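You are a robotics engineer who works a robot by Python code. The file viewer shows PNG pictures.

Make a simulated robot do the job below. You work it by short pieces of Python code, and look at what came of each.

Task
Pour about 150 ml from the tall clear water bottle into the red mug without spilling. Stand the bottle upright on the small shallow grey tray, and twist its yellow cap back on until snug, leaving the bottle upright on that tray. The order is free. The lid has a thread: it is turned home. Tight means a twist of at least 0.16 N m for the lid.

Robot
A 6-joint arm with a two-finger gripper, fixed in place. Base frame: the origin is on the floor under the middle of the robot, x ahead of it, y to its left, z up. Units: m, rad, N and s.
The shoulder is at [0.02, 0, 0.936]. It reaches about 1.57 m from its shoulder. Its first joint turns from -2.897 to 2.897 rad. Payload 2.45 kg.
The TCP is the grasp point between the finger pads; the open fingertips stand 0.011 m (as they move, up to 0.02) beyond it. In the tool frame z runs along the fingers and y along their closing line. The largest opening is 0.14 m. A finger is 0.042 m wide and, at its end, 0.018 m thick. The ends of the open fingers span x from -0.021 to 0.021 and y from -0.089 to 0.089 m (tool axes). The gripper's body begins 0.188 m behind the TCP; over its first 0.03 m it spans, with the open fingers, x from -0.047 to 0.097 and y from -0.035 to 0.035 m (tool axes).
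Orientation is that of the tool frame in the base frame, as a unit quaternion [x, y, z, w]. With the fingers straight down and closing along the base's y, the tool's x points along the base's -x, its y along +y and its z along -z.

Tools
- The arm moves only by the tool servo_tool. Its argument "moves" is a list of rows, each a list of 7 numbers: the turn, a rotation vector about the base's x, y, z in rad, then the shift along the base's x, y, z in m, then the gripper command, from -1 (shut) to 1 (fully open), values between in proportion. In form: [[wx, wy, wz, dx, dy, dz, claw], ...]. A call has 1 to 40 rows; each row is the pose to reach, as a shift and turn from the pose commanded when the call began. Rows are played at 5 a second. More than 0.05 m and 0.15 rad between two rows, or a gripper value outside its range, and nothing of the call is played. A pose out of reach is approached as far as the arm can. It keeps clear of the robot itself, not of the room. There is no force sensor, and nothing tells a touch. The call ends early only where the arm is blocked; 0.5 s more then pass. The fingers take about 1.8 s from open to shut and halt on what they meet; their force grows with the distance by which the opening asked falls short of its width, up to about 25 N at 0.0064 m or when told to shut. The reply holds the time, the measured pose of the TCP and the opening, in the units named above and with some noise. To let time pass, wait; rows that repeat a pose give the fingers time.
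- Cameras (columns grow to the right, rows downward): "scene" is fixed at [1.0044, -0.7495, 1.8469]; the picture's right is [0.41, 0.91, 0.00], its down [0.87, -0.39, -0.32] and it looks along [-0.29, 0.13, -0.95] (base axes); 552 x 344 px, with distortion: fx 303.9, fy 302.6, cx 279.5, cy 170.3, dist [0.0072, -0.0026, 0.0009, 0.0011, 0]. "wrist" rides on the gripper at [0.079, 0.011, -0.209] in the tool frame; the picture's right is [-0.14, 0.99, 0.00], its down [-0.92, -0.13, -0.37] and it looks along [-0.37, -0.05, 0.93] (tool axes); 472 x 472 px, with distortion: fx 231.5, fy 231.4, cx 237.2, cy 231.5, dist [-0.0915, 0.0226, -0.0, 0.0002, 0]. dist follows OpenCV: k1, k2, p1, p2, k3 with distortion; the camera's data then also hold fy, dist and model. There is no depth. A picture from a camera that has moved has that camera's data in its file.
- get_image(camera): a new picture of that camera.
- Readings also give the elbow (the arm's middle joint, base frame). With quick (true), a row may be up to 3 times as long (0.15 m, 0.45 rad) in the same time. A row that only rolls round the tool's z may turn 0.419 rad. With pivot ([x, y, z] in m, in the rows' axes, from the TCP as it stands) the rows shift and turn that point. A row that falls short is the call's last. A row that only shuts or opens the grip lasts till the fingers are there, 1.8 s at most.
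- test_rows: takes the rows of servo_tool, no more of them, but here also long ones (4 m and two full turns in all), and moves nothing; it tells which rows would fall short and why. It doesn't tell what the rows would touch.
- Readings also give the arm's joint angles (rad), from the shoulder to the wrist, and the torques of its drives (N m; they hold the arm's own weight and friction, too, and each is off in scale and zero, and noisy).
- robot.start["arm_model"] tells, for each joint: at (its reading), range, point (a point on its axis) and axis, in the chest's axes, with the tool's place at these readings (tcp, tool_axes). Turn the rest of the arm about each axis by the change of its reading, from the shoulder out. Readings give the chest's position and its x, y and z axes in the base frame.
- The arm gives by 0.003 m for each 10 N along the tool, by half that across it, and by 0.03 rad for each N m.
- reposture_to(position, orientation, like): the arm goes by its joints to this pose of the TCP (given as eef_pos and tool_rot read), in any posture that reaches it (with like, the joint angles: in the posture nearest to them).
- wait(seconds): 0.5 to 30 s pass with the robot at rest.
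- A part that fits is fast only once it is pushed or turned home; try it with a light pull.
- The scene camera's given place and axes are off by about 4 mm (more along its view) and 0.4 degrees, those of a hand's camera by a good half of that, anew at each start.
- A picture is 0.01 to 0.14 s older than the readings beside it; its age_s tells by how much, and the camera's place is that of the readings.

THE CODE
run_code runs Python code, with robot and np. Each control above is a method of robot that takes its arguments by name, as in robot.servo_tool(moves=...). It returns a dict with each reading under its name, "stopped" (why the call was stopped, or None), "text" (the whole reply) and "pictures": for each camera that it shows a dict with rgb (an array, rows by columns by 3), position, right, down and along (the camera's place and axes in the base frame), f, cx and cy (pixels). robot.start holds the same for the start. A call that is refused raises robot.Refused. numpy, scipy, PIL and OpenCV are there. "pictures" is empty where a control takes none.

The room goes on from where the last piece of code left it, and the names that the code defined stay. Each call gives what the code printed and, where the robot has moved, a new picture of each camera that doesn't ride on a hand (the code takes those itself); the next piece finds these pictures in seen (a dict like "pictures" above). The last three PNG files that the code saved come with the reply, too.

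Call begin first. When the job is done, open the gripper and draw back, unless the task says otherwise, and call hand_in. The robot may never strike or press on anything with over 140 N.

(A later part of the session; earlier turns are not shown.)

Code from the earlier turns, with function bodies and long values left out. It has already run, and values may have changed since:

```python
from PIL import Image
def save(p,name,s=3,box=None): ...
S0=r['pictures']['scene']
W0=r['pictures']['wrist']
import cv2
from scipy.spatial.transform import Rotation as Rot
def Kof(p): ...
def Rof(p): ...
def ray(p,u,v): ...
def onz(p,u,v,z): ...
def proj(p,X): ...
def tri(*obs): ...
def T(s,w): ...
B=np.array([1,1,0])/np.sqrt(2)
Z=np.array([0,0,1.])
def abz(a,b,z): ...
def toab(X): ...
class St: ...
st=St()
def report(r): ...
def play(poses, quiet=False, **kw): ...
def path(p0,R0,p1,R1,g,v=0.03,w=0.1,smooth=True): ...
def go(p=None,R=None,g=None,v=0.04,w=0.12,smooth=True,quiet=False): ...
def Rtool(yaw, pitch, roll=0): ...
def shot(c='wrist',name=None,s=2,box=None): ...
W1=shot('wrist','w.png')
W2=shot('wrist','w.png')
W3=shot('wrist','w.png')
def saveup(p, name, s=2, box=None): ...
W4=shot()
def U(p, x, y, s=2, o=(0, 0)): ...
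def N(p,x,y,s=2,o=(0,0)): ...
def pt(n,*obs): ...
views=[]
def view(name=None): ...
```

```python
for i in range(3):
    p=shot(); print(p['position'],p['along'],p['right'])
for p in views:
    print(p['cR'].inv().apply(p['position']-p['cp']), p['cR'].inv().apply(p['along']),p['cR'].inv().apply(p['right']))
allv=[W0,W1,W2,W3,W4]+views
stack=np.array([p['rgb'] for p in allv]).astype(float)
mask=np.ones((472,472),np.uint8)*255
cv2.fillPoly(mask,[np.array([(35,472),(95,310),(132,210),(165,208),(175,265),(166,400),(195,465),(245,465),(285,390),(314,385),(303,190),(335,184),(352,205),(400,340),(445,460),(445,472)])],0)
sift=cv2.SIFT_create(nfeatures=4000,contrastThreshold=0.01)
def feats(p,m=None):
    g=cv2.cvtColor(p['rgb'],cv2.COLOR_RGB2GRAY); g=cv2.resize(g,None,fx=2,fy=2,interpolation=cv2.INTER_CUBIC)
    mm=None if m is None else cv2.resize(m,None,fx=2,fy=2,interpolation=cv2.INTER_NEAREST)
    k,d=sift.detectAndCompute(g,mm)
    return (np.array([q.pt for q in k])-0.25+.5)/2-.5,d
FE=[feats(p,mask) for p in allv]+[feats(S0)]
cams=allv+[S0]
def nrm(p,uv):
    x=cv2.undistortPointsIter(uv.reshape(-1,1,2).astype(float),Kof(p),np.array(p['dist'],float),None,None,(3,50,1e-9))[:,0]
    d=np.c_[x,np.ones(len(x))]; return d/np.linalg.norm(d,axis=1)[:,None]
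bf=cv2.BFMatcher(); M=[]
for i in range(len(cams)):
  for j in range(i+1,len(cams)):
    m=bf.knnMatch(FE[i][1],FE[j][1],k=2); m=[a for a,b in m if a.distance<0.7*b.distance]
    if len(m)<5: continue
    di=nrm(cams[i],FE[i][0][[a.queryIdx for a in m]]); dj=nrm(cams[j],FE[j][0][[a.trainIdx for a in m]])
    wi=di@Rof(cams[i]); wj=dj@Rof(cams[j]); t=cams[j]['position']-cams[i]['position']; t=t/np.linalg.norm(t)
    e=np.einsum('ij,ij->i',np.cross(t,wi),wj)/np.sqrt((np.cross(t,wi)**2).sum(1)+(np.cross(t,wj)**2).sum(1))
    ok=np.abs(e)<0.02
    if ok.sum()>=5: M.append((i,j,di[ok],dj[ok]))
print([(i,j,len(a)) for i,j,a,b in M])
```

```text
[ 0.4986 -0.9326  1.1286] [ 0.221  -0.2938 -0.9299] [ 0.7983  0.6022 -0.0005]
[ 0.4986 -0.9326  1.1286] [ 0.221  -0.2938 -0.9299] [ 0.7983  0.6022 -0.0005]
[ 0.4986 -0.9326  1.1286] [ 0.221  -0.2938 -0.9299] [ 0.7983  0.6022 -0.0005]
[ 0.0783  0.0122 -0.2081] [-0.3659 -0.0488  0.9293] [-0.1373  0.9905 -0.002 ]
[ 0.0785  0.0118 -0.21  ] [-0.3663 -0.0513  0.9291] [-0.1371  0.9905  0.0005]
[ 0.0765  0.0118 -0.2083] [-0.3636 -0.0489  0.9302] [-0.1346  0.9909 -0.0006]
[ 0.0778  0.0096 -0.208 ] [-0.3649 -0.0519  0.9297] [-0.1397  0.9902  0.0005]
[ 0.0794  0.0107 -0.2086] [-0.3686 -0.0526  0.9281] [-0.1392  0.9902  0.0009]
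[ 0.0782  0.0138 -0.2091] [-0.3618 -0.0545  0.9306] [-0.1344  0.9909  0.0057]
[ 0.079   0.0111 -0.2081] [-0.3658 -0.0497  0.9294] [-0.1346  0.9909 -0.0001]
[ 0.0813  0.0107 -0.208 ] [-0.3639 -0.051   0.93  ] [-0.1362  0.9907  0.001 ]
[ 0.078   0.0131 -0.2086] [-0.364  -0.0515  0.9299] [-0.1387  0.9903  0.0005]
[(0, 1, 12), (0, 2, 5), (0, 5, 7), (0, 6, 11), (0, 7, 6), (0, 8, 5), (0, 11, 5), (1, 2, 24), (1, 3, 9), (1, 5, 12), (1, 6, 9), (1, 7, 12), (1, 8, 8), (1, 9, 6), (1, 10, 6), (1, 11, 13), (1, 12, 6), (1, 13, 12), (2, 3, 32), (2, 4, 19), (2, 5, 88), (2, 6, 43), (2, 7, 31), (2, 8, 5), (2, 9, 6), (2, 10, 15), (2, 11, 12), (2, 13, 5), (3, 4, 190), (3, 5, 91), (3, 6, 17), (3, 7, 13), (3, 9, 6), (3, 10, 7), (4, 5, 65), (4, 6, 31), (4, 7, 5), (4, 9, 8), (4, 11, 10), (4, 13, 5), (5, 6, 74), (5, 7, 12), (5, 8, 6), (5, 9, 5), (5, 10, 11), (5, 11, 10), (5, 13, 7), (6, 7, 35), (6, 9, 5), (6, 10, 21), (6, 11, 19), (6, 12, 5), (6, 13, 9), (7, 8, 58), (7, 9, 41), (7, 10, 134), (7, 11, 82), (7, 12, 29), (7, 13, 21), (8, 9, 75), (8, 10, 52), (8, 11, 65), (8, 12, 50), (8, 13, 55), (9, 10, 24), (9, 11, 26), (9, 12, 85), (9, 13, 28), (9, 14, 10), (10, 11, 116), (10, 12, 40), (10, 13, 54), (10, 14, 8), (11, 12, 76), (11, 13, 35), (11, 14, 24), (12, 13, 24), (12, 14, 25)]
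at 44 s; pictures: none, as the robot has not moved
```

```python
from scipy.optimize import least_squares
# nominal mount
Cp=np.array([0.079,0.011,-0.209])
Rm=np.mean([p['tR'].inv().apply(Rof(p)) for p in views],0); CR=Rot.from_matrix(Rm.T)  # cam->tool
Cp=np.mean([p['tR'].inv().apply(p['position']-p['tp']) for p in views],0); print(Cp,CR.as_matrix().T)
cmd=[(np.array([0.6142,-0.324,1.1753]),Rot.from_quat([0,1,0,0])),(abz(0.95,-0.02,1.27),Rtool(0,90)),(abz(1.08,0.04,1.15),Rtool(10,60)),(abz(1.17,0.07,1.03),Rtool(20,50)),(abz(1.24,0.12,1.01),Rtool(25,52))]+[(p['cp'],p['cR']) for p in views]
nv=len(cmd)
def poses(x):
    out=[]
    for i,(p,R) in enumerate(cmd):
        d=x[12+6*i:18+6*i]
        Rt=Rot.from_rotvec(d[3:])*R
        out.append((p+d[:3]+Rt.apply(Cp+x[:3]),(Rt*CR*Rot.from_rotvec(x[3:6])).as_matrix()))
    out.append((S0['position']+x[6:9],(Rot.from_matrix(Rof(S0).T)*Rot.from_rotvec(x[9:12])).as_matrix()))
    return out
def epi(x):
    P=poses(x);r=[]
    for i,j,di,dj in M:
        wi=di@P[i][1].T; wj=dj@P[j][1].T; t=P[j][0]-P[i][0]; t=t/np.linalg.norm(t)
        r.append(np.einsum('ij,ij->i',np.cross(t,wi),wj)/np.sqrt((np.cross(t,wi)**2).sum(1)+(np.cross(t,wj)**2).sum(1)))
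    return np.concatenate(r)*231
def res(x):
    e=epi(x)/0.25; e=np.sign(e)*np.sqrt(4*np.log1p(e*e/4))
    pri=np.r_[x[:3]/0.0025,x[3:6]/0.005,x[6:9]/0.005,x[9:12]/0.007,(x[12:].reshape(-1,6)/np.array([.0005]*3+[.002]*3)).ravel()]
    return np.r_[e,pri]
sol=least_squares(res,np.zeros(12+6*nv),x_scale=0.001); xs=sol.x
print(np.median(np.abs(epi(0*xs))),np.median(np.abs(epi(xs))))
print(xs[:12]); print(xs[12:].reshape(-1,6)*1000)
print(np.sqrt(np.diag(np.linalg.inv(sol.jac.T@sol.jac)))[:12])
```

```text
[ 0.0792  0.0112 -0.2086] [[-0.1375  0.9905 -0.0002]
 [-0.9207 -0.1278 -0.3687]
 [-0.3652 -0.0505  0.9295]]
0.8944783536515943 0.18068983610840292
[-0.0017  0.0005 -0.0013 -0.0029  0.0027 -0.0017 -0.0015  0.0052  0.0042  0.0021  0.0024 -0.0042]
[[-0.4064 -0.0651 -0.1239 -0.7231  1.0254  2.1798]
 [ 0.2711  0.6511 -0.0882 -0.635  -1.5128  1.3093]
 [ 0.9136 -0.0095  0.2781  2.7822  3.4104 -3.1443]
 [-0.6866  0.3584 -0.1645 -2.9582  2.5987 -3.0868]
 [-0.4288 -0.275  -0.074   0.5484 -4.1573  0.1346]
 [ 0.7339 -0.1296 -0.7979  1.9277 -2.836   1.4314]
 [ 0.0391 -0.4417  0.8061 -1.6645 -0.051  -0.8221]
 [ 0.0185  0.0354  0.1676  3.7135  3.5009  1.9669]
 [ 0.1382 -1.0927 -0.4553  3.0911 -1.6379 -2.8718]
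 [-0.6512  1.2495  0.6476 -0.7562 -4.0467 -2.3863]
 [-0.1062 -0.2486  0.1673  1.6467  2.3907  2.4812]
 [-0.3613  0.0812  0.0292 -2.671  -1.9352  2.9595]
 [ 0.5447 -0.1443  0.2752 -0.7139  1.3054  2.2107]
 [-0.0036 -0.0214 -0.7093 -0.535   0.916  -2.457 ]]
[0.0003 0.0003 0.0007 0.0007 0.0007 0.001  0.0025 0.002  0.0037 0.0018 0.0017 0.0015]
at 44 s; pictures: none, as the robot has not moved
```

```python
P=poses(xs)
def setpose(p,pos,Rm):
    q=dict(p); q['position']=pos; q['right'],q['down'],q['along']=Rm.T; return q
C=[setpose(p,*P[i]) for i,p in enumerate(cams)]
SC=C[-1]; CpF=Cp+xs[:3]; CRF=CR*Rot.from_rotvec(xs[3:6])
for i,p in enumerate(allv):
    Rr=Rot.from_matrix(Rof(p).T)*CR.inv(); pr=p['position']-Rr.apply(Cp)
    print(i,(pr-cmd[i][0])*1000,(Rr*cmd[i][1].inv()).as_rotvec()*1000,'| fit',xs[12+6*i:18+6*i]*1000)
def fix(p):
    if p['rgb'].shape[0]!=472: return setpose(p,*P[-1])
    Rr=Rot.from_matrix(Rof(p).T)*CR.inv(); pr=p['position']-Rr.apply(Cp)
    q=setpose(p,pr+Rr.apply(CpF),(Rr*CRF).as_matrix()); q['tp']=pr;q['tR']=Rr; return q
# table height from SIFT points
pts=[]
for i,j,di,dj in M:
    if j==14 or i<5: continue
    wi=di@P[i][1].T; wj=dj@P[j][1].T
    for a,b in zip(wi,wj):
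        if a@b>np.cos(0.2): continue
        s=np.linalg.lstsq(np.c_[a,-b],P[j][0]-P[i][0],rcond=None)[0]; X1=P[i][0]+s[0]*a;X2=P[j][0]+s[1]*b
        if np.linalg.norm(X1-X2)<0.001: pts.append(toab((X1+X2)/2))
pts=np.array(pts)
m=(pts[:,0]>0.97)&(pts[:,0]<1.2)&(abs(pts[:,1]+0.05)<0.3)&(pts[:,2]<0.77)
print(np.sort(pts[m,2]))
m=(pts[:,0]>0.75)&(pts[:,0]<1.0)&(abs(pts[:,1]+0.05)<0.3)
print('coil',np.percentile(pts[m],[0,5,50,95,100],axis=0))
w2,w3,w4=C[2:5]; va,vb,vc=C[6],C[10],C[13]
ring=pt('ring',N(SC,447,624,8,(230,220)),U(w4,131,303,6,(160,200)))
pt('duct corner low',U(w4,272,642),U(w3,268,598),N(w2,738,685,6,(200,60)),N(va,778,495))
pt('mug rim',U(w3,481,783),N(w2,240,392,6,(200,60)),N(va,486,393),N(vb,815,438))
pt('cap',N(w2,267,164),N(va,225,343),N(vb,485,380),N(vc,702,338))
pt('tray c1',N(w2,154,141),N(va,107,337),N(vb,346,371),N(vc,563,327))
pt('tray c2',N(w2,177,232),N(va,133,436),N(vb,356,476),N(vc,558,440))
pt('tray c3',N(w2,3,127),N(vb,188,378),N(vc,390,330))
pt('tray c4',N(w2,53,223),N(vb,208,481),N(vc,400,445))
pt('wall seam top',U(w4,41,514),U(w3,108,481))
pt('blue top corner',U(w4,652,620),U(w3,570,556),N(w2,442,398),N(va,456,628))
pt('blue top corner r',N(w2,195,402),N(va,112,650),N(vb,382,720))
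```

```text
0 [ 0.7739  1.1833 -0.1235] [-0.73    0.3035  0.7486] | fit [-0.4064 -0.0651 -0.1239 -0.7231  1.0254  2.1798]
1 [ 1.3969 -0.5311  0.8711] [ 0.8467 -0.6815  1.2086] | fit [ 0.2711  0.6511 -0.0882 -0.635  -1.5128  1.3093]
2 [1.5008 0.2284 0.3828] [-0.4853  0.9248 -3.8429] | fit [ 0.9136 -0.0095  0.2781  2.7822  3.4104 -3.1443]
3 [ 0.8673  0.728  -0.197 ] [-4.3289  4.2299 -4.8229] | fit [-0.6866  0.3584 -0.1645 -2.9582  2.5987 -3.0868]
4 [0.3738 0.358  0.5959] [-0.2196 -1.63   -0.8531] | fit [-0.4288 -0.275  -0.074   0.5484 -4.1573  0.1346]
5 [1.7355 0.4652 0.0252] [ 0.8468 -1.5217  0.8448] | fit [ 0.7339 -0.1296 -0.7979  1.9277 -2.836   1.4314]
6 [ 0.8904 -0.2616  1.6172] [-1.5458 -0.1171  0.3003] | fit [ 0.0391 -0.4417  0.8061 -1.6645 -0.051  -0.8221]
7 [ 2.401   0.9087 -0.295 ] [0.3699 1.8807 2.9423] | fit [0.0185 0.0354 0.1676 3.7135 3.5009 1.9669]
8 [ 2.2922 -0.4663 -0.6247] [-0.6615 -0.2298 -2.2368] | fit [ 0.1382 -1.0927 -0.4553  3.0911 -1.6379 -2.8718]
9 [0.9742 0.6457 0.3089] [ 3.8708 -1.2671 -1.7879] | fit [-0.6512  1.2495  0.6476 -0.7562 -4.0467 -2.3863]
10 [1.3988 0.99   0.2523] [-1.1158  6.5578  2.9703] | fit [-0.1062 -0.2486  0.1673  1.6467  2.3907  2.4812]
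11 [-0.0595 -0.4056 -0.466 ] [-0.4263  0.3283  2.8514] | fit [-0.3613  0.0812  0.0292 -2.671  -1.9352  2.9595]
12 [ 2.2634  0.8639 -0.7071] [ 1.1448 -1.3088  1.2885] | fit [ 0.5447 -0.1443  0.2752 -0.7139  1.3054  2.2107]
13 [ 1.8792  0.498  -0.096 ] [ 0.4591  1.2318 -1.2259] | fit [-0.0036 -0.0214 -0.7093 -0.535   0.916  -2.457 ]
[0.6799 0.7416 0.7501 0.7575 0.7579 0.7585 0.7587 0.7587 0.7588 0.7594 0.7595 0.7596 0.7596 0.7598 0.7598 0.7599 0.7599 0.7601 0.7601 0.7601 0.7601
 0.7602 0.7602 0.7603 0.7604 0.7604 0.7605 0.7605 0.7606 0.7607 0.7607 0.7608 0.7608 0.7608 0.7608 0.7608 0.7609 0.7609 0.7609 0.7609 0.761  0.761
 0.7611 0.7612 0.7612 0.7612 0.7613 0.7613 0.7613 0.7613 0.7613 0.7614 0.7614 0.7614 0.7614 0.7615 0.7615 0.7615 0.7615 0.7615 0.7615 0.7615 0.7616
 0.7616 0.7616 0.7616 0.7616 0.7616 0.7616 0.7616 0.7617 0.7617 0.7617 0.7617 0.7617 0.7617 0.7618 0.7618 0.7619 0.7619 0.7619 0.7619 0.7619 0.7619
 0.762  0.762  0.7621 0.7622 0.7624 0.7624 0.7624 0.7626 0.7626 0.7627 0.7627 0.7627 0.7628 0.7629 0.7629 0.763  0.763  0.7631 0.7631 0.7632 0.7632
 0.7638 0.7639 0.7639 0.7639 0.7641 0.7642 0.7645 0.7647 0.7647 0.7651 0.7654 0.7654 0.7659 0.7664 0.767  0.7678 0.7685 0.7686 0.7698 0.7699]
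coil [[ 0.835  -0.3386  0.7532]
 [ 0.8881 -0.2886  0.765 ]
 [ 0.9306 -0.1304  0.825 ]
 [ 0.9675 -0.0075  0.853 ]
 [ 0.9954  0.2028  0.8588]]
ring [1.2917 0.2239 0.9568] [0.0012 0.0012]
duct corner low [1.2001 0.2504 0.9052] [0.0008 0.0017 0.0016 0.0003]
mug rim [1.1223 0.0688 0.8566] [0.0025 0.0011 0.0009 0.0006]
cap [ 1.0751 -0.1403  0.7726] [0.001  0.0003 0.0007 0.0001]
tray c1 [ 1.0542 -0.2464  0.7673] [0.0003 0.0011 0.0013 0.0007]
tray c2 [ 1.1417 -0.2574  0.7742] [0.0007 0.0006 0.0005 0.0004]
tray c3 [ 1.0396 -0.3741  0.7762] [0.0015 0.0012 0.0018]
tray c4 [ 1.1275 -0.3846  0.7776] [0.0008 0.0009 0.0002]
wall seam top [1.1412 0.2719 1.0404] [0. 0.]
blue top corner [1.2574 0.0284 0.9259] [0.0015 0.0032 0.0038 0.003 ]
blue top corner r [ 1.2593 -0.2348  0.9196] [0.0012 0.0007 0.0018]
at 44 s; pictures: none, as the robot has not moved
```

```python
go(abz(1.05,-0.25,1.15),quiet=True)
tp=SC['position']+0.26*SC['along']; print(toab(tp))
go(tp,Rtool(10,10))
def hold(g,n=3,quiet=False): return play([(st.p,st.R,g)]*n,quiet)
ims=[]
for g in (1,-0.1,-0.56):
    hold(g,4); s=fix(shot('scene')); w=fix(shot()); ims.append((s,w))
def mont(lst,name):
    W=sum(i.width for i in lst);H=max(i.height for i in lst); im=Image.new('RGB',(W,H));x=0
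    for i in lst: im.paste(i,(x,0));x+=i.width
    im.save(name)
def crop(p,box,s,up=False):
    im=Image.fromarray(p['rgb'])
    if up: im=im.rotate(180)
    im=im.crop(box); return im.resize((int(im.width*s),int(im.height*s)),Image.BICUBIC)
mont([crop(s,(140,0,420,230),2.4) for s,w in ims],'a.png')
mont([crop(w,(120,150,400,330),2.4) for s,w in ims],'b.png')
print(st.last['text'])
```

```text
[1.1582 0.154  1.6045]
t 51.4 abz [1.1571 0.1556 1.6042] err [ 0.0003  0.0019 -0.0003] rerr [-0.0007 -0.0005 -0.0048] w 0.1401 stopped None
t 52.3 abz [1.157  0.1554 1.604 ] err [ 0.0001  0.0018 -0.0005] rerr [-0.0005  0.001  -0.0079] w 0.1401 stopped None
t 54.5 abz [1.1591 0.155  1.603 ] err [ 0.0013  0.0001 -0.0015] rerr [-0.0011 -0.0017 -0.0053] w 0.0638 stopped None
t 56.1 abz [1.1595 0.156  1.6046] err [0.0023 0.0005 0.0001] rerr [-0.0011 -0.0017 -0.0053] w 0.0304 stopped None
time: 56.1
eef_pos: [0.9302, -0.7096, 1.6046]
tool_rot: [0.232, 0.729, -0.195, 0.613]
width: 0.0304
joint angles: [0.681, 0.361, 0.0, 1.141, 0.26, 0.25, -0.262]
joint torques: [-2.31, -55.92, 0.82, -22.87, 0.87, -1.5, -0.2]
elbow: [0.246, -0.1816, 1.5754]
joints allow a turn about the tool's z of: [3.316, -2.793]
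chest position: [-0.0011, -0.0009, 0.9359]
chest axes: [[1.0, 0.0002, -0.0001], [-0.0002, 1.0, 0.0001], [0.0001, -0.0001, 1.0]]
at 56 s; pictures: scene
```

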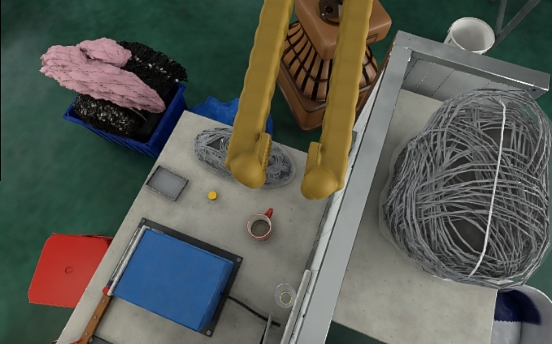

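```python
import os; print(os.listdir('.'))
crop(ims[1][0],(190,60,390,220),5).save('a1.png')
crop(ims[2][1],(160,160,340,300),5).save('b1.png')
hold(-0.1,3)
go(R=Rtool(10,10,60)); robot.wait(seconds=0.5)
s5=fix(shot('scene')); w5=fix(shot()); crop(s5,(190,60,390,220),5).save('c1.png')
```

```text
['now.json', '.link', 'w2.png', '.new', 'a.png', '.mark', 'c.png', 's.png', 'w.png', '.shown', 'printed.txt', 'pics', 'b.png']
t 57.5 abz [1.1597 0.1561 1.6042] err [ 0.0025  0.0005 -0.0003] rerr [-0.0011 -0.0017 -0.0053] w 0.0634 stopped None
t 60.7 abz [1.1579 0.1541 1.6042] err [-0.0002  0.0003 -0.0003] rerr [ 0.0049 -0.001   0.0043] w 0.0634 stopped None
at 61 s; pictures: scene, a1.png, b1.png, c1.png
```

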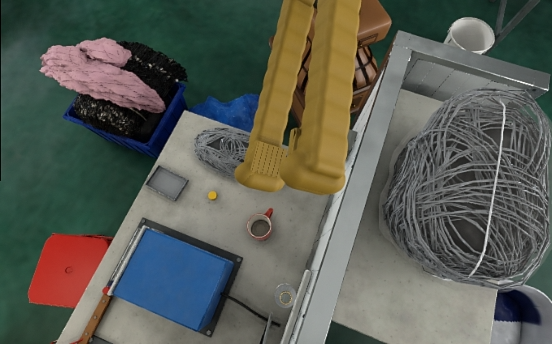

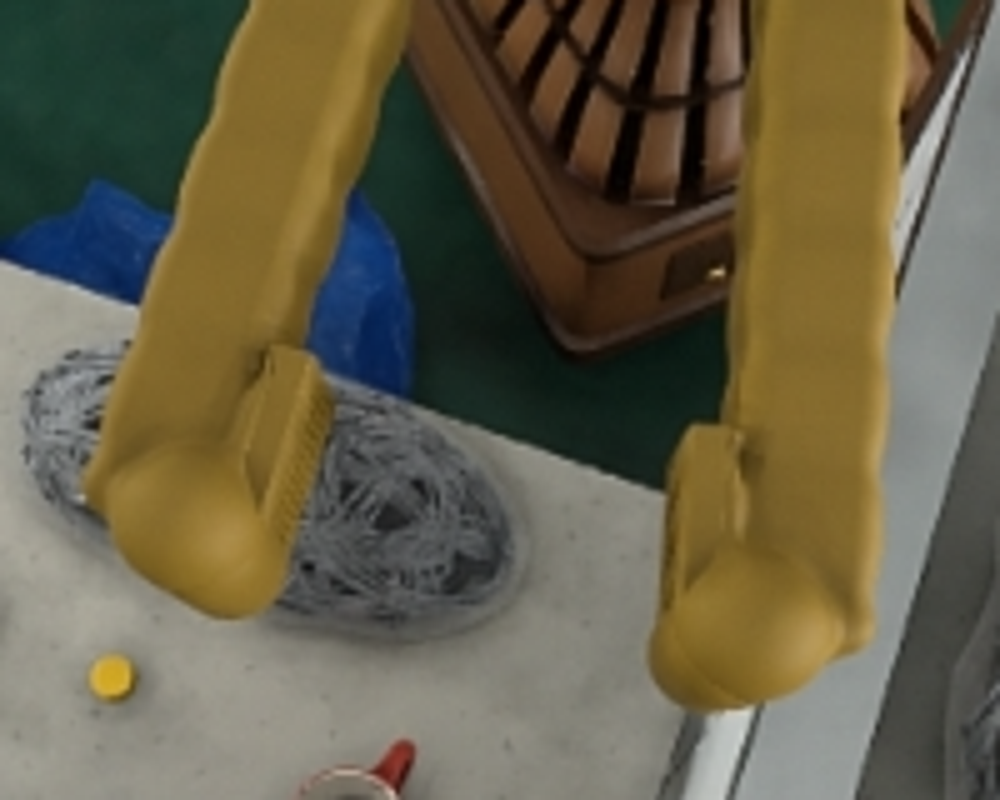

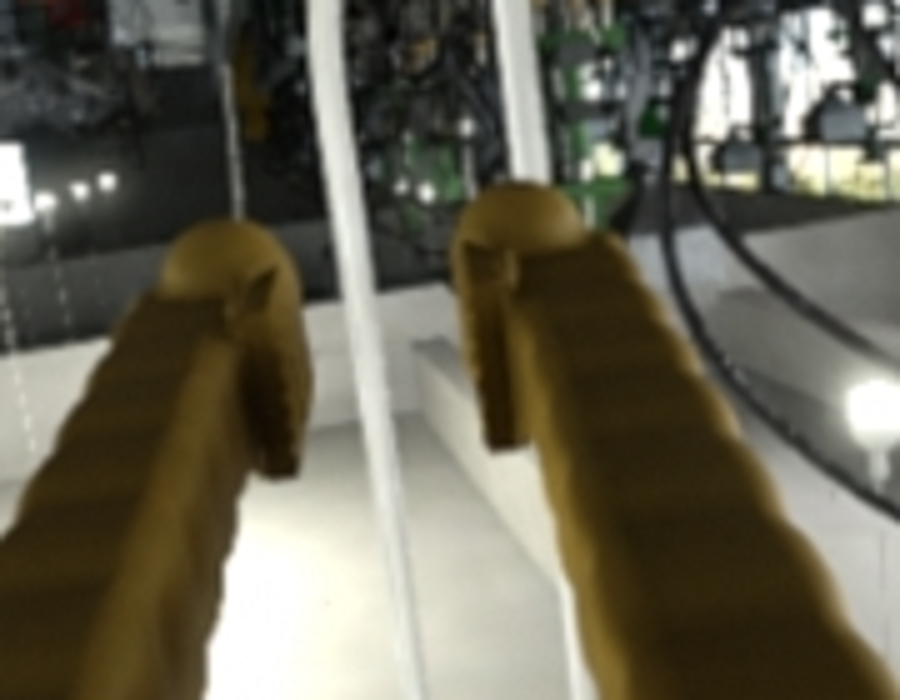

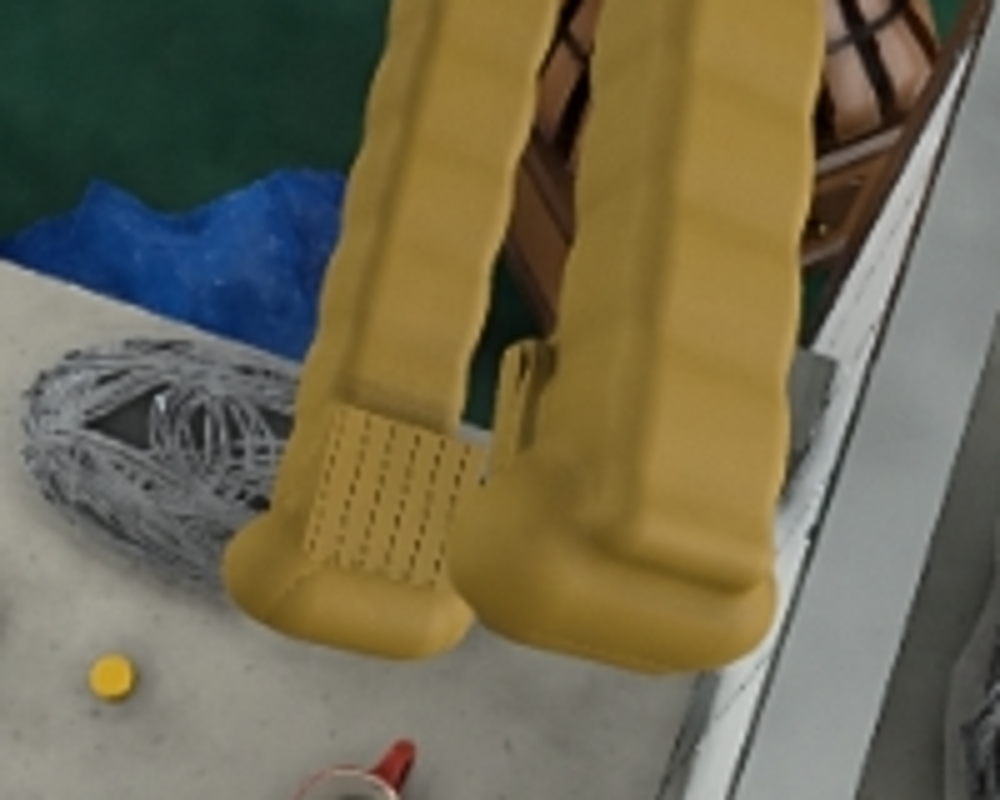

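```python
def totool(p,u,v,tp,tR,axis,val):
    o,d=ray(p,u,v); o=tR.inv().apply(o-tp); d=tR.inv().apply(d); return o+d*(val-o[axis])/d[axis]
for x,y in [(335,403),(485,450),(437,588),(303,555),(350,655),(400,660)]:
    print(totool(*N(s5,x,y,5,(190,60)),st.p,st.R,1,-0.0317))
print()
for x,y in [(305,350),(262,510),(695,425),(675,590),(230,618),(720,708)]:
    print(totool(*N(ims[1][0],x,y,5,(190,60)),st.p,Rtool(10,10),0,-0.014))
print()
for x,y in [(275,268),(295,475),(240,340),(467,245),(487,450),(515,185),(225,222)]:
    print(totool(*N(ims[2][1],x,y,5,(160,160)),ims[2][1]['tp'],ims[2][1]['tR'],1,-0.0152 if x<400 else 0.0152))
go(abz(1.15,0.12,1.15),Rtool(20,50),g=1,quiet=True)
go(abz(1.23,0.13,0.96),Rtool(35,45))
w6=fix(view()); crop(w6,(0,0,472,472),2,True).save('a.png'); crop(w6,(160,190,300,410),5,True).save('b.png')
```

```text
[-0.0138 -0.0317 -0.0272]
[ 0.0192 -0.0317 -0.0271]
[ 0.0147 -0.0317  0.0021]
[-0.0138 -0.0317  0.0024]
[-0.0005 -0.0317  0.0185]
[ 0.0099 -0.0317  0.0174]

[-0.014  -0.0292 -0.0272]
[-0.014  -0.0306  0.0006]
[-0.014   0.0361 -0.0263]
[-0.014   0.0375  0.0011]
[-0.014 -0.032  0.019]
[-0.014   0.0476  0.0185]

[ 0.0213 -0.0152 -0.019 ]
[-0.0086 -0.0152 -0.0391]
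[ 0.0253 -0.0152 -0.0644]
[ 0.0464  0.0152 -0.1049]
[ 0.0188  0.0152 -0.0931]
[ 0.0669  0.0152 -0.167 ]
[ 0.0402 -0.0152 -0.0586]
t 67.2 abz [1.2304 0.13   0.9597] err [ 0.0003 -0.0003 -0.0003] rerr [-0.0013  0.0029  0.0005] w 0.1399 stopped None
at 68 s; pictures: scene, a.png, b.png
```

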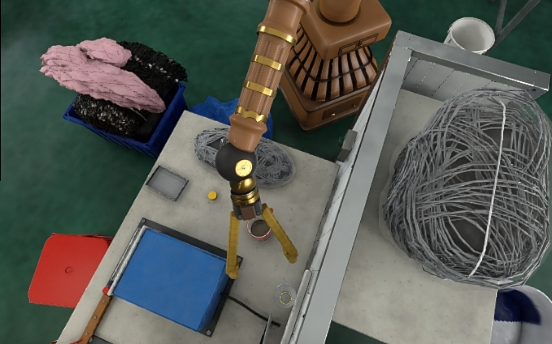

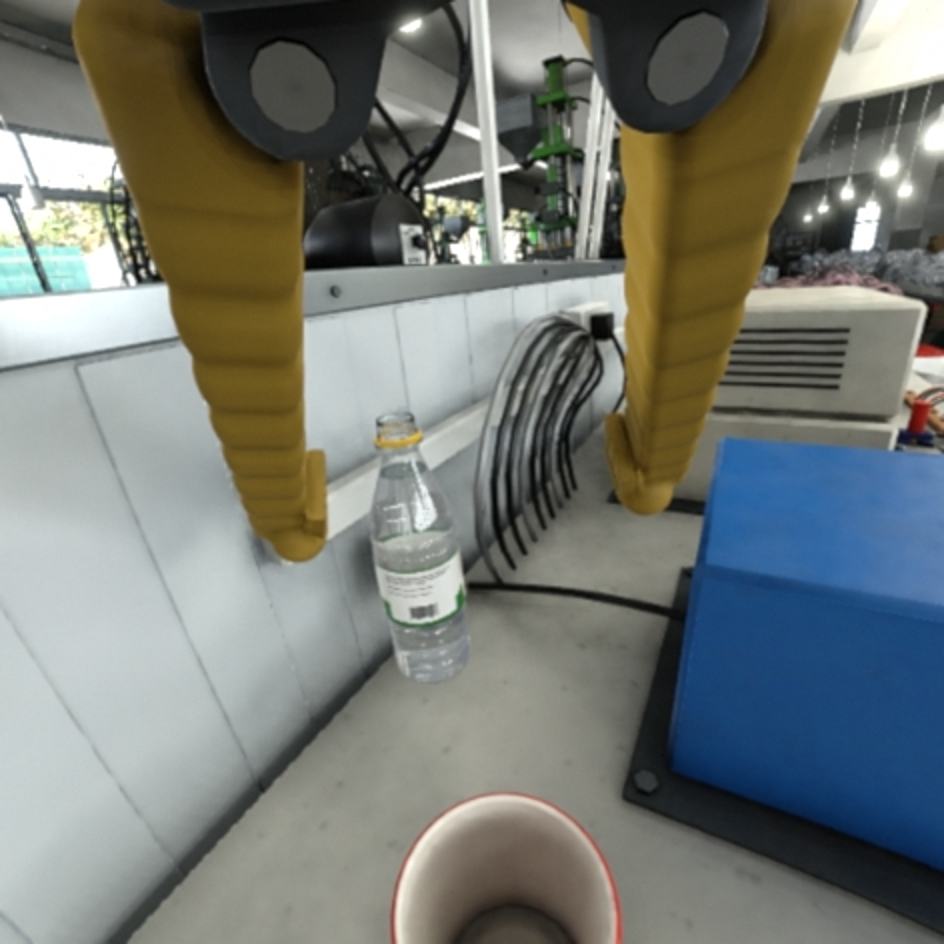

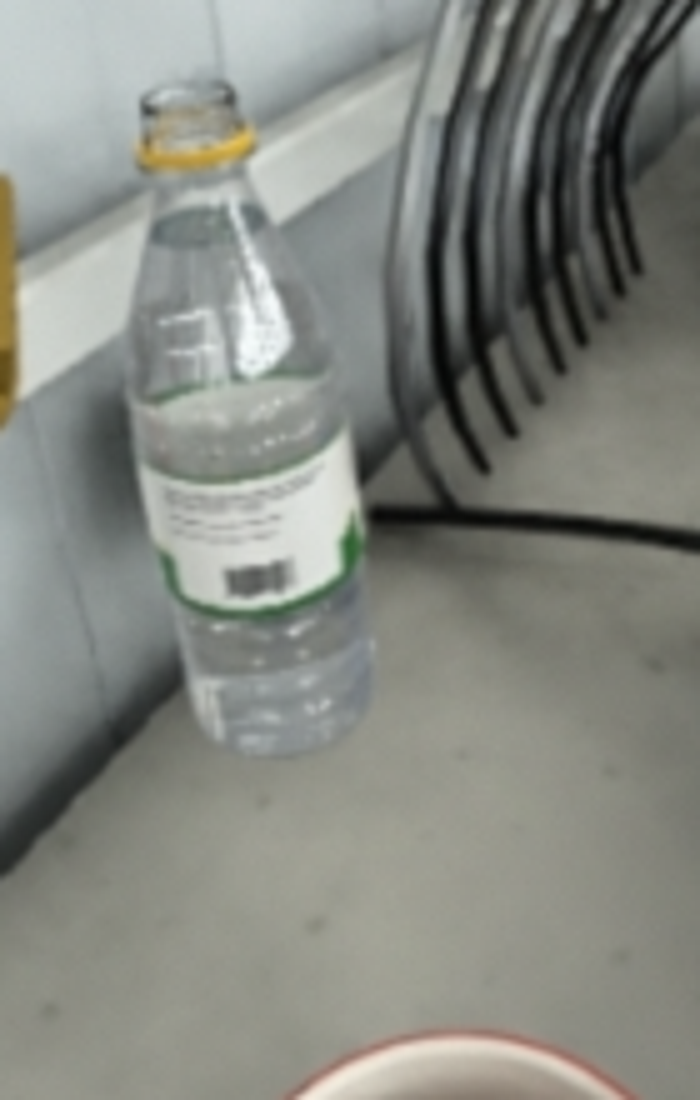

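```python
ring=pt('ring',N(SC,447,624,8,(230,220)),U(w4,131,303,6,(160,200)),U(w6,196,145,5,(160,190)))
pt('top',U(w4,120,250,6,(160,200)),U(w6,187,98,5,(160,190)),N(SC,448,627,8,(230,220)))
pt('water',U(w4,150,383,6,(160,200)),U(w6,208,225,5,(160,190)))
def sil(ob,c):
    o,d=ray(*ob); t=((c-o)[:2]@d[:2])/(d[:2]@d[:2]); X=o+t*d
    n=np.array([-d[1],d[0]]);n/=np.linalg.norm(n)
    return X[2],(X-c)[:2]@n
for x,y in [(141,105),(235,90),(136,155),(257,135),(153,195),(250,175),(143,250),(285,235),(131,320),(325,305),(128,380),(342,370),(139,465),(349,428),(160,555),(361,530),(185,670),(375,660),(195,720),(370,705)]:
    print((x,y),np.round(sil(U(w6,x,y,5,(160,190)),ring),4))
for x,y in [(63,265),(178,240),(60,315),(203,290),(85,395),(217,368),(62,530),(300,485),(97,660),(325,580),(130,760),(345,700),(150,840),(358,790)]:
    print((x,y),np.round(sil(U(w4,x,y,6,(160,200)),ring),4))
print(toab(onz(*U(w6,280,757,5,(160,190)),0.761)),toab(onz(*U(w4,255,921,6,(160,200)),0.761)))
pt('duct',U(w4,272,642),U(w3,268,598),N(va,778,495),U(w6,283,562))
pt('wall top screw',U(w6,78,365),U(w4,41,514),U(w3,108,481))
for x,y in [(0,318),(165,283),(310,270),(620,260)]:
    o,d=ray(*U(w6,x,y)); print('walltop', toab(o+d*(0.272-o@B)/(d@B)))
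for x,y in [(395,650),(262,790),(180,875)]: print('wall foot',toab(onz(*U(w6,x,y),0.761)))
```

```text
ring [1.2914 0.2237 0.9582] [0.0012 0.0016 0.0009]
top [1.2914 0.2237 0.9721] [0.0018 0.0007 0.0012]
water [1.2863 0.2191 0.9381] [0.0006 0.0006]
(141, 105) [0.9727 0.0129]
(235, 90) [ 0.973  -0.0126]
(136, 155) [0.9592 0.0166]
(257, 135) [ 0.9596 -0.0168]
(153, 195) [0.9469 0.014 ]
(250, 175) [ 0.9483 -0.0133]
(143, 250) [0.9314 0.0195]
(285, 235) [ 0.9291 -0.0207]
(131, 320) [0.9111 0.0266]
(325, 305) [ 0.9058 -0.0295]
(128, 380) [0.8926 0.0309]
(342, 370) [ 0.8836 -0.0322]
(139, 465) [0.8635 0.0329]
(349, 428) [ 0.863  -0.0321]
(160, 555) [0.8293 0.0326]
(361, 530) [ 0.824  -0.0319]
(185, 670) [0.7812 0.0327]
(375, 660) [ 0.7684 -0.0312]
(195, 720) [0.7585 0.0331]
(370, 705) [ 0.7476 -0.0275]
(63, 265) [0.9713 0.0116]
(178, 240) [ 0.971  -0.0151]
(60, 315) [0.9588 0.0152]
(203, 290) [ 0.9566 -0.0184]
(85, 395) [0.9354 0.0144]
(217, 368) [ 0.9339 -0.0178]
(62, 530) [0.899  0.0288]
(300, 485) [ 0.8935 -0.0326]
(97, 660) [0.8531 0.0301]
(325, 580) [ 0.8592 -0.0346]
(130, 760) [0.812  0.0299]
(345, 700) [ 0.8109 -0.034 ]
(150, 840) [0.7766 0.0315]
(358, 790) [ 0.77   -0.0328]
[1.2646 0.2092 0.761 ] [1.2629 0.2111 0.761 ]
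duct [1.1953 0.2459 0.911 ] [0.0019 0.0017 0.0007 0.0012]
wall top screw [1.1406 0.2707 1.0409] [0.0001 0.0001 0.0002]
walltop [1.1214 0.272  1.0636]
walltop [1.1907 0.272  1.0711]
walltop [1.2873 0.272  1.0722]
walltop [2.1733 0.272  1.0692]
wall foot [1.2814 0.2597 0.761 ]
wall foot [1.1362 0.2619 0.761 ]
wall foot [1.0774 0.2633 0.761 ]
at 68 s; pictures: none, as the robot has not moved
```

```python
pt('cable foot',U(w4,420,592,6,(160,200)),U(w6,452,510,5,(160,190)))
pt('cable2',U(w4,445,535,6,(160,200)),U(w6,487,472,5,(160,190)))
def test(seq):
    rows=[list(map(float,list((R*st.R.inv()).as_rotvec())+list(p-st.p)+[st.g])) for p,R in seq]
    print(robot.test_rows(moves=rows)['text'])
go(abz(1.12,0.03,1.12),Rtool(0,80),quiet=True)
go(abz(1.12,0.03,1.12),Rtool(-108,90),quiet=True)
Rg=Rtool(72,43,180); zg=Rg.apply([0,0,1])
BOT=abz(1.2914,0.2237,0.846)
test([(BOT-0.14*zg+[0,0,0.03],Rg),(BOT+0.002*zg,Rg),(BOT+0.002*zg+abz(-0.02,-0.04,0.03),Rg)])
print(st.last['text'])
```

```text
cable foot [1.3831 0.2023 0.7803] [0.0014 0.0014]
cable2 [1.4239 0.2073 0.7699] [0.0005 0.0005]
every row is in reach
time: 75.4
eef_pos: [0.8127, -0.7705, 1.1178]
tool_rot: [0.972, 0.234, -0.001, 0.0]
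width: 0.1399
joint angles: [0.771, 0.855, 0.0, 0.656, -0.002, 1.632, 1.899]
joint torques: [-2.36, -86.82, 1.15, -23.0, 0.79, 0.04, -0.18]
elbow: [0.4214, -0.3894, 1.358]
joints allow a turn about the tool's z of: [1.047, -4.887]
chest position: [-0.0011, -0.0009, 0.9359]
chest axes: [[1.0, 0.0002, -0.0001], [-0.0002, 1.0, 0.0001], [0.0001, -0.0001, 1.0]]
at 75 s; pictures: scene
```

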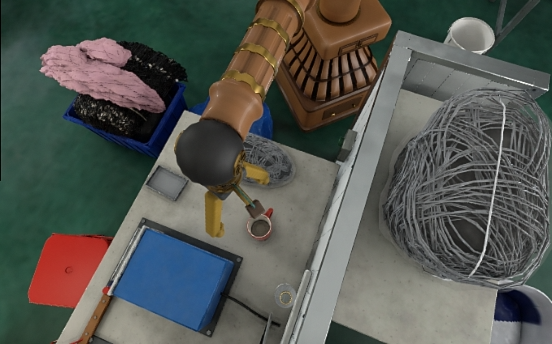

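```python
def G(w): return float(np.clip(w/0.07-1,-1,1))
go(abz(1.122,0.05,0.92),Rtool(-90,90),g=G(0.13),quiet=True)
m0=fix(view()); crop(m0,(160,140,320,300),6).save('c1.png')
go(abz(1.15,0.05,1.02),quiet=True)
go(BOT-0.12*zg+[0,0,0.03],Rg,g=G(0.078))
w7=fix(view()); crop(w7,(0,0,472,472),2).save('a1.png'); 
print(st.last['text'])
```

```text
t 81.9 abz [1.2641 0.1415 0.9574] err [ 0.0008  0.001  -0.0004] rerr [0.0006 0.0017 0.0024] w 0.0776 stopped None
time: 81.9
eef_pos: [0.9939, -0.7938, 0.9574]
tool_rot: [0.892, 0.215, 0.387, -0.094]
width: 0.0776
joint angles: [0.866, 1.058, 0.0, 0.71, 0.838, 1.269, 1.583]
joint torques: [-1.23, -94.6, 0.61, -22.26, 1.89, -0.01, -0.19]
elbow: [0.4295, -0.482, 1.2384]
joints allow a turn about the tool's z of: [1.396, -4.538]
chest position: [-0.0011, -0.0009, 0.9359]
chest axes: [[1.0, 0.0002, -0.0001], [-0.0002, 1.0, 0.0002], [0.0001, -0.0002, 1.0]]
at 82 s; pictures: scene, c1.png, a1.png
```

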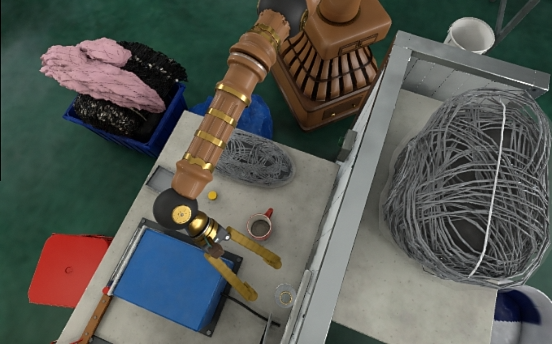

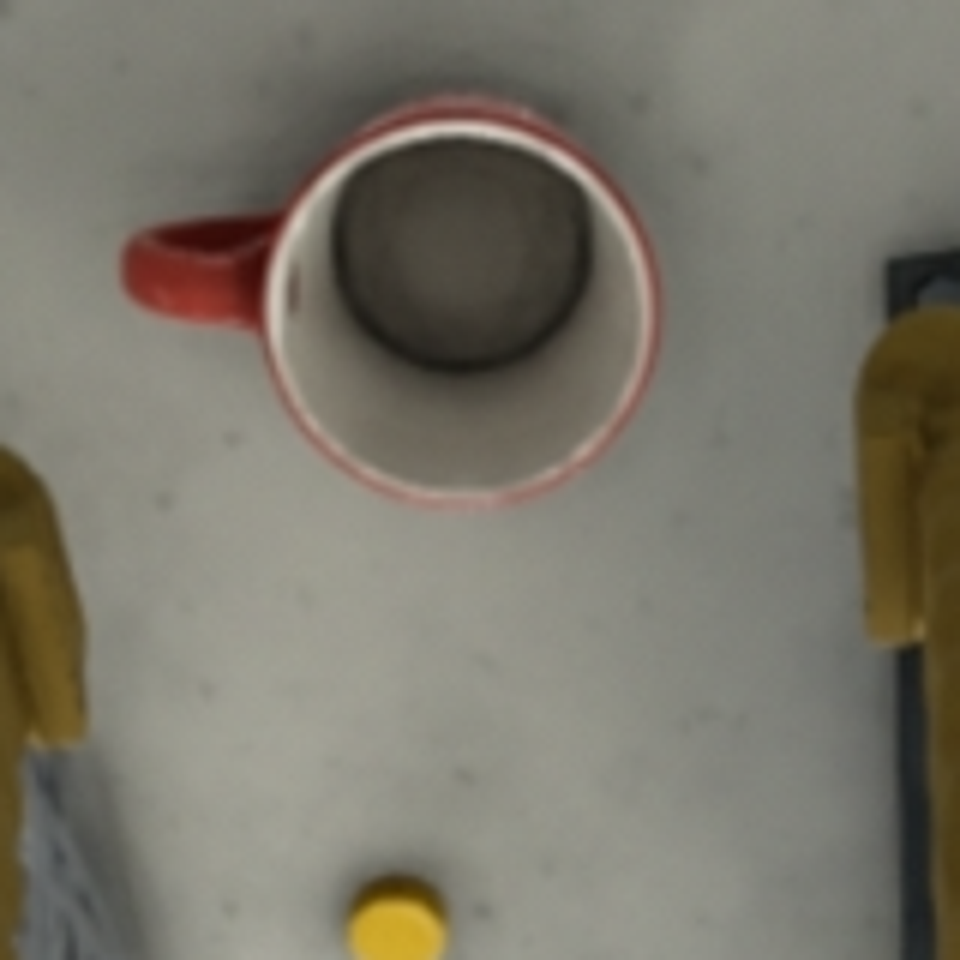

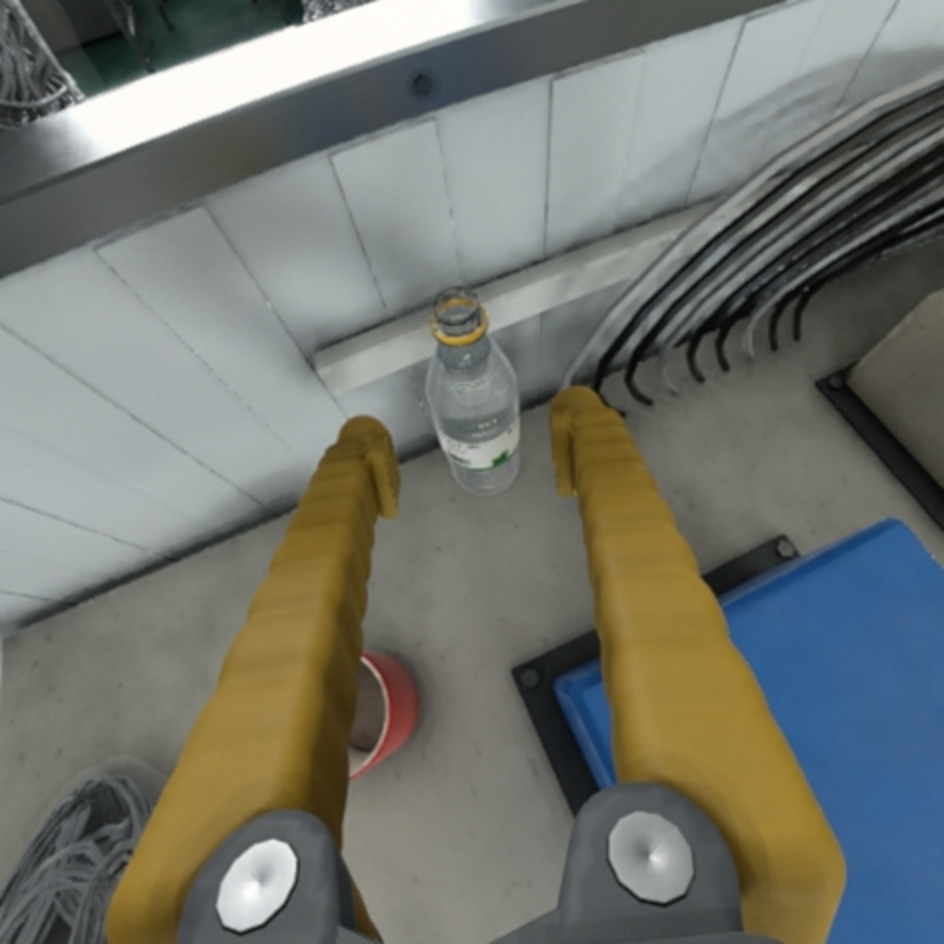

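```python
from PIL import ImageDraw
def circ(c,r,R=None,n=48):
    t=np.linspace(0,2*np.pi,n); P=np.c_[r*np.cos(t),r*np.sin(t),0*t]
    return c+(P if R is None else R.apply(P))
def overlay(p,box,s,curves,name=None,col=(255,0,255),dots=True):
    im=crop(p,box,s); d=ImageDraw.Draw(im)
    for X in curves:
        uv=(proj(p,X)-box[:2]+.5)*s-.5
        if dots:
            for u,v in uv: d.ellipse([u-1,v-1,u+1,v+1],fill=col)
        else: d.line([tuple(q) for q in uv],fill=col)
    if name: im.save(name)
    return im
go(BOT-0.055*zg,v=0.02)
w8=fix(view())
b0=abz(1.2914,0.2237,0.761)
def bcur(b0,R=None):
    u=Z if R is None else R.apply(Z)
    return [circ(b0+h*u,r,R) for h,r in [(0.211,0.0127),(0.197,0.0166),(0.174,0.0165),(0.10,0.0322),(0.052,0.0322),(0.003,0.031)]]
overlay(w8,(160,90,310,290),5,bcur(b0),'a1.png'); crop(w8,(0,0,472,472),2).save('b1.png')
overlay(w7,(180,130,290,260),7,bcur(b0),'c1.png')
```

```text
t 84.2 abz [1.2808 0.1855 0.8849] err [ 0.0013 -0.0013  0.0014] rerr [-0.0012  0.0013  0.0016] w 0.0776 stopped None
at 85 s; pictures: scene, a1.png, b1.png, c1.png
```

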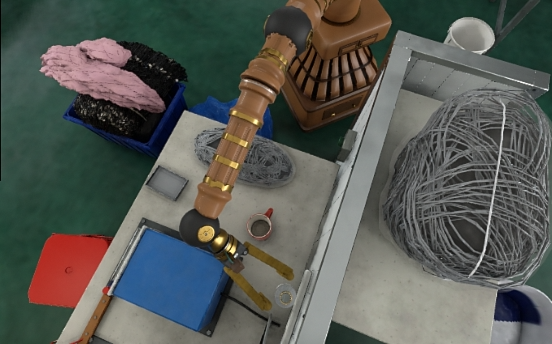

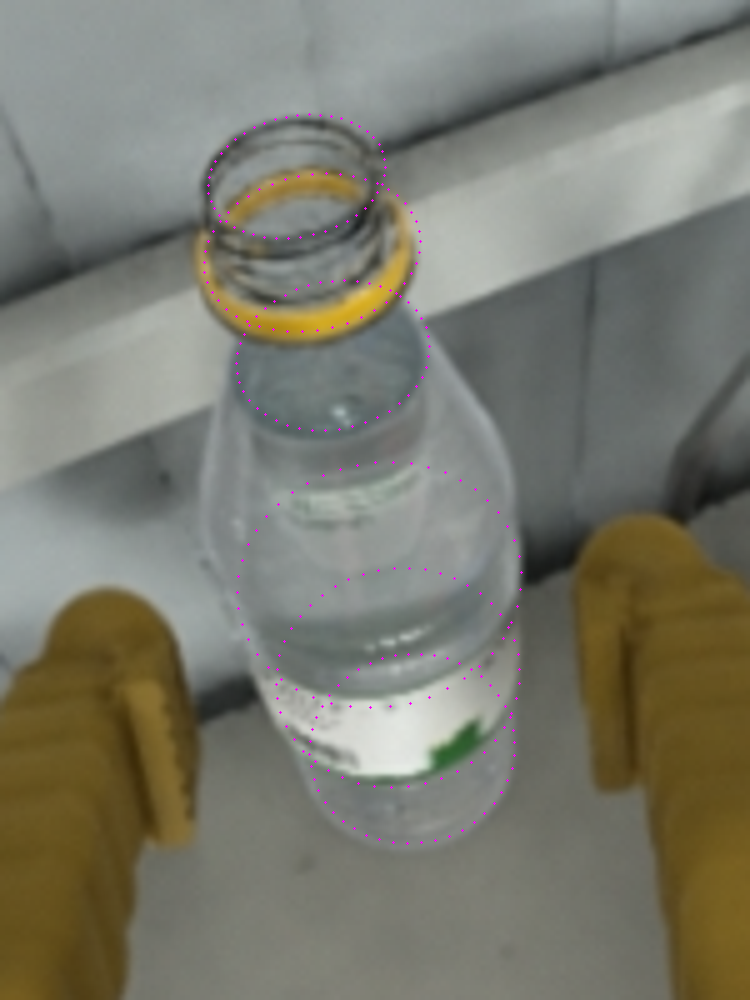

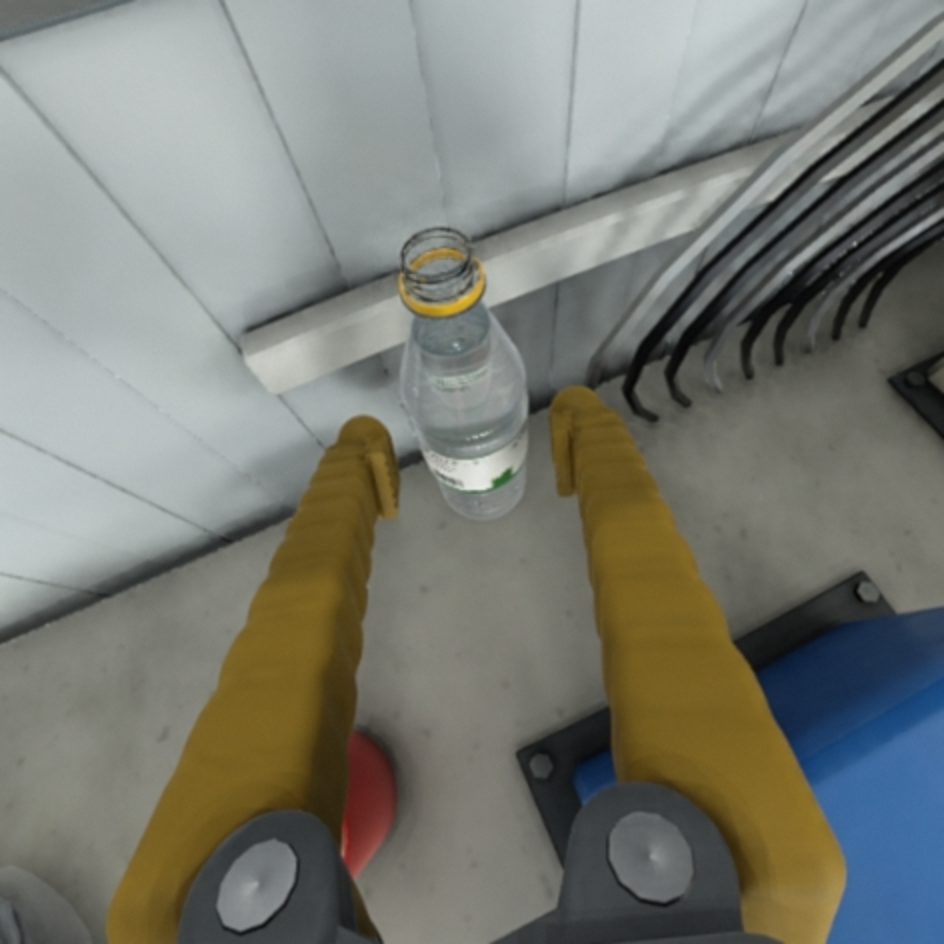

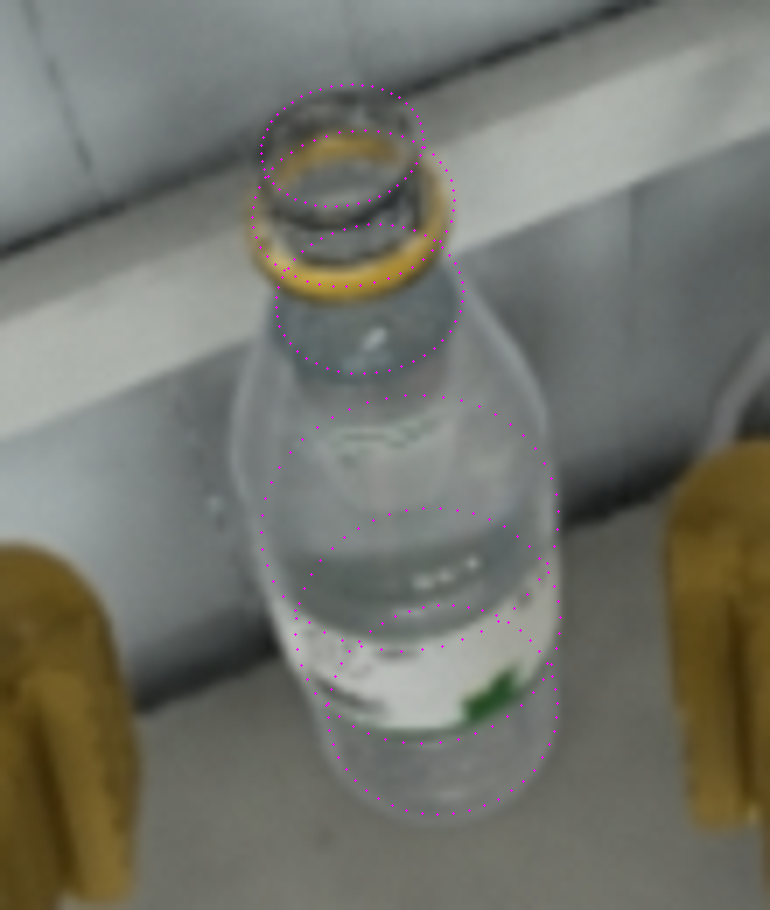

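```python
BOT=abz(1.2905,0.2227,0.846)
go(BOT+0.003*zg,v=0.01)
robot.wait(seconds=0.5)
w9=fix(shot()); print(st.last['joint torques'])
play([(st.p,st.R,G(w)) for w in (0.074,0.070,0.066,0.062,0.059,0.058,0.058,0.058)])
w10=fix(view()); 
b0=BOT-0.085*Z
overlay(w10,(140,20,320,300),4,bcur(b0),'a1.png'); crop(w9,(0,0,472,472),2).save('b1.png')
print(st.last['text'])
```

```text
t 86.7 abz [1.2867 0.2166 0.8549] err [-0.0089 -0.0026  0.0109] rerr [-0.0339 -0.0181 -0.0414] w 0.0761 stopped None
[-21.92, -68.68, 0.9, -17.6, 2.14, -2.69, -0.25]
t 89.8 abz [1.2907 0.2254 0.8432] err [ 0.0001  0.0008 -0.0008] rerr [-0.0029  0.0036 -0.0012] w 0.0672 stopped None
time: 89.8
eef_pos: [1.072, -0.7533, 0.8432]
tool_rot: [0.893, 0.214, 0.386, -0.092]
width: 0.0672
joint angles: [0.794, 1.166, 0.0, 0.682, 0.86, 1.161, 1.569]
joint torques: [-1.01, -94.56, 0.88, -22.08, 1.28, -0.21, -0.24]
elbow: [0.4855, -0.471, 1.167]
joints allow a turn about the tool's z of: [1.396, -4.538]
chest position: [-0.0011, -0.0009, 0.9359]
chest axes: [[1.0, 0.0002, -0.0001], [-0.0002, 1.0, 0.0001], [0.0001, -0.0001, 1.0]]
at 90 s; pictures: scene, a1.png, b1.png
```

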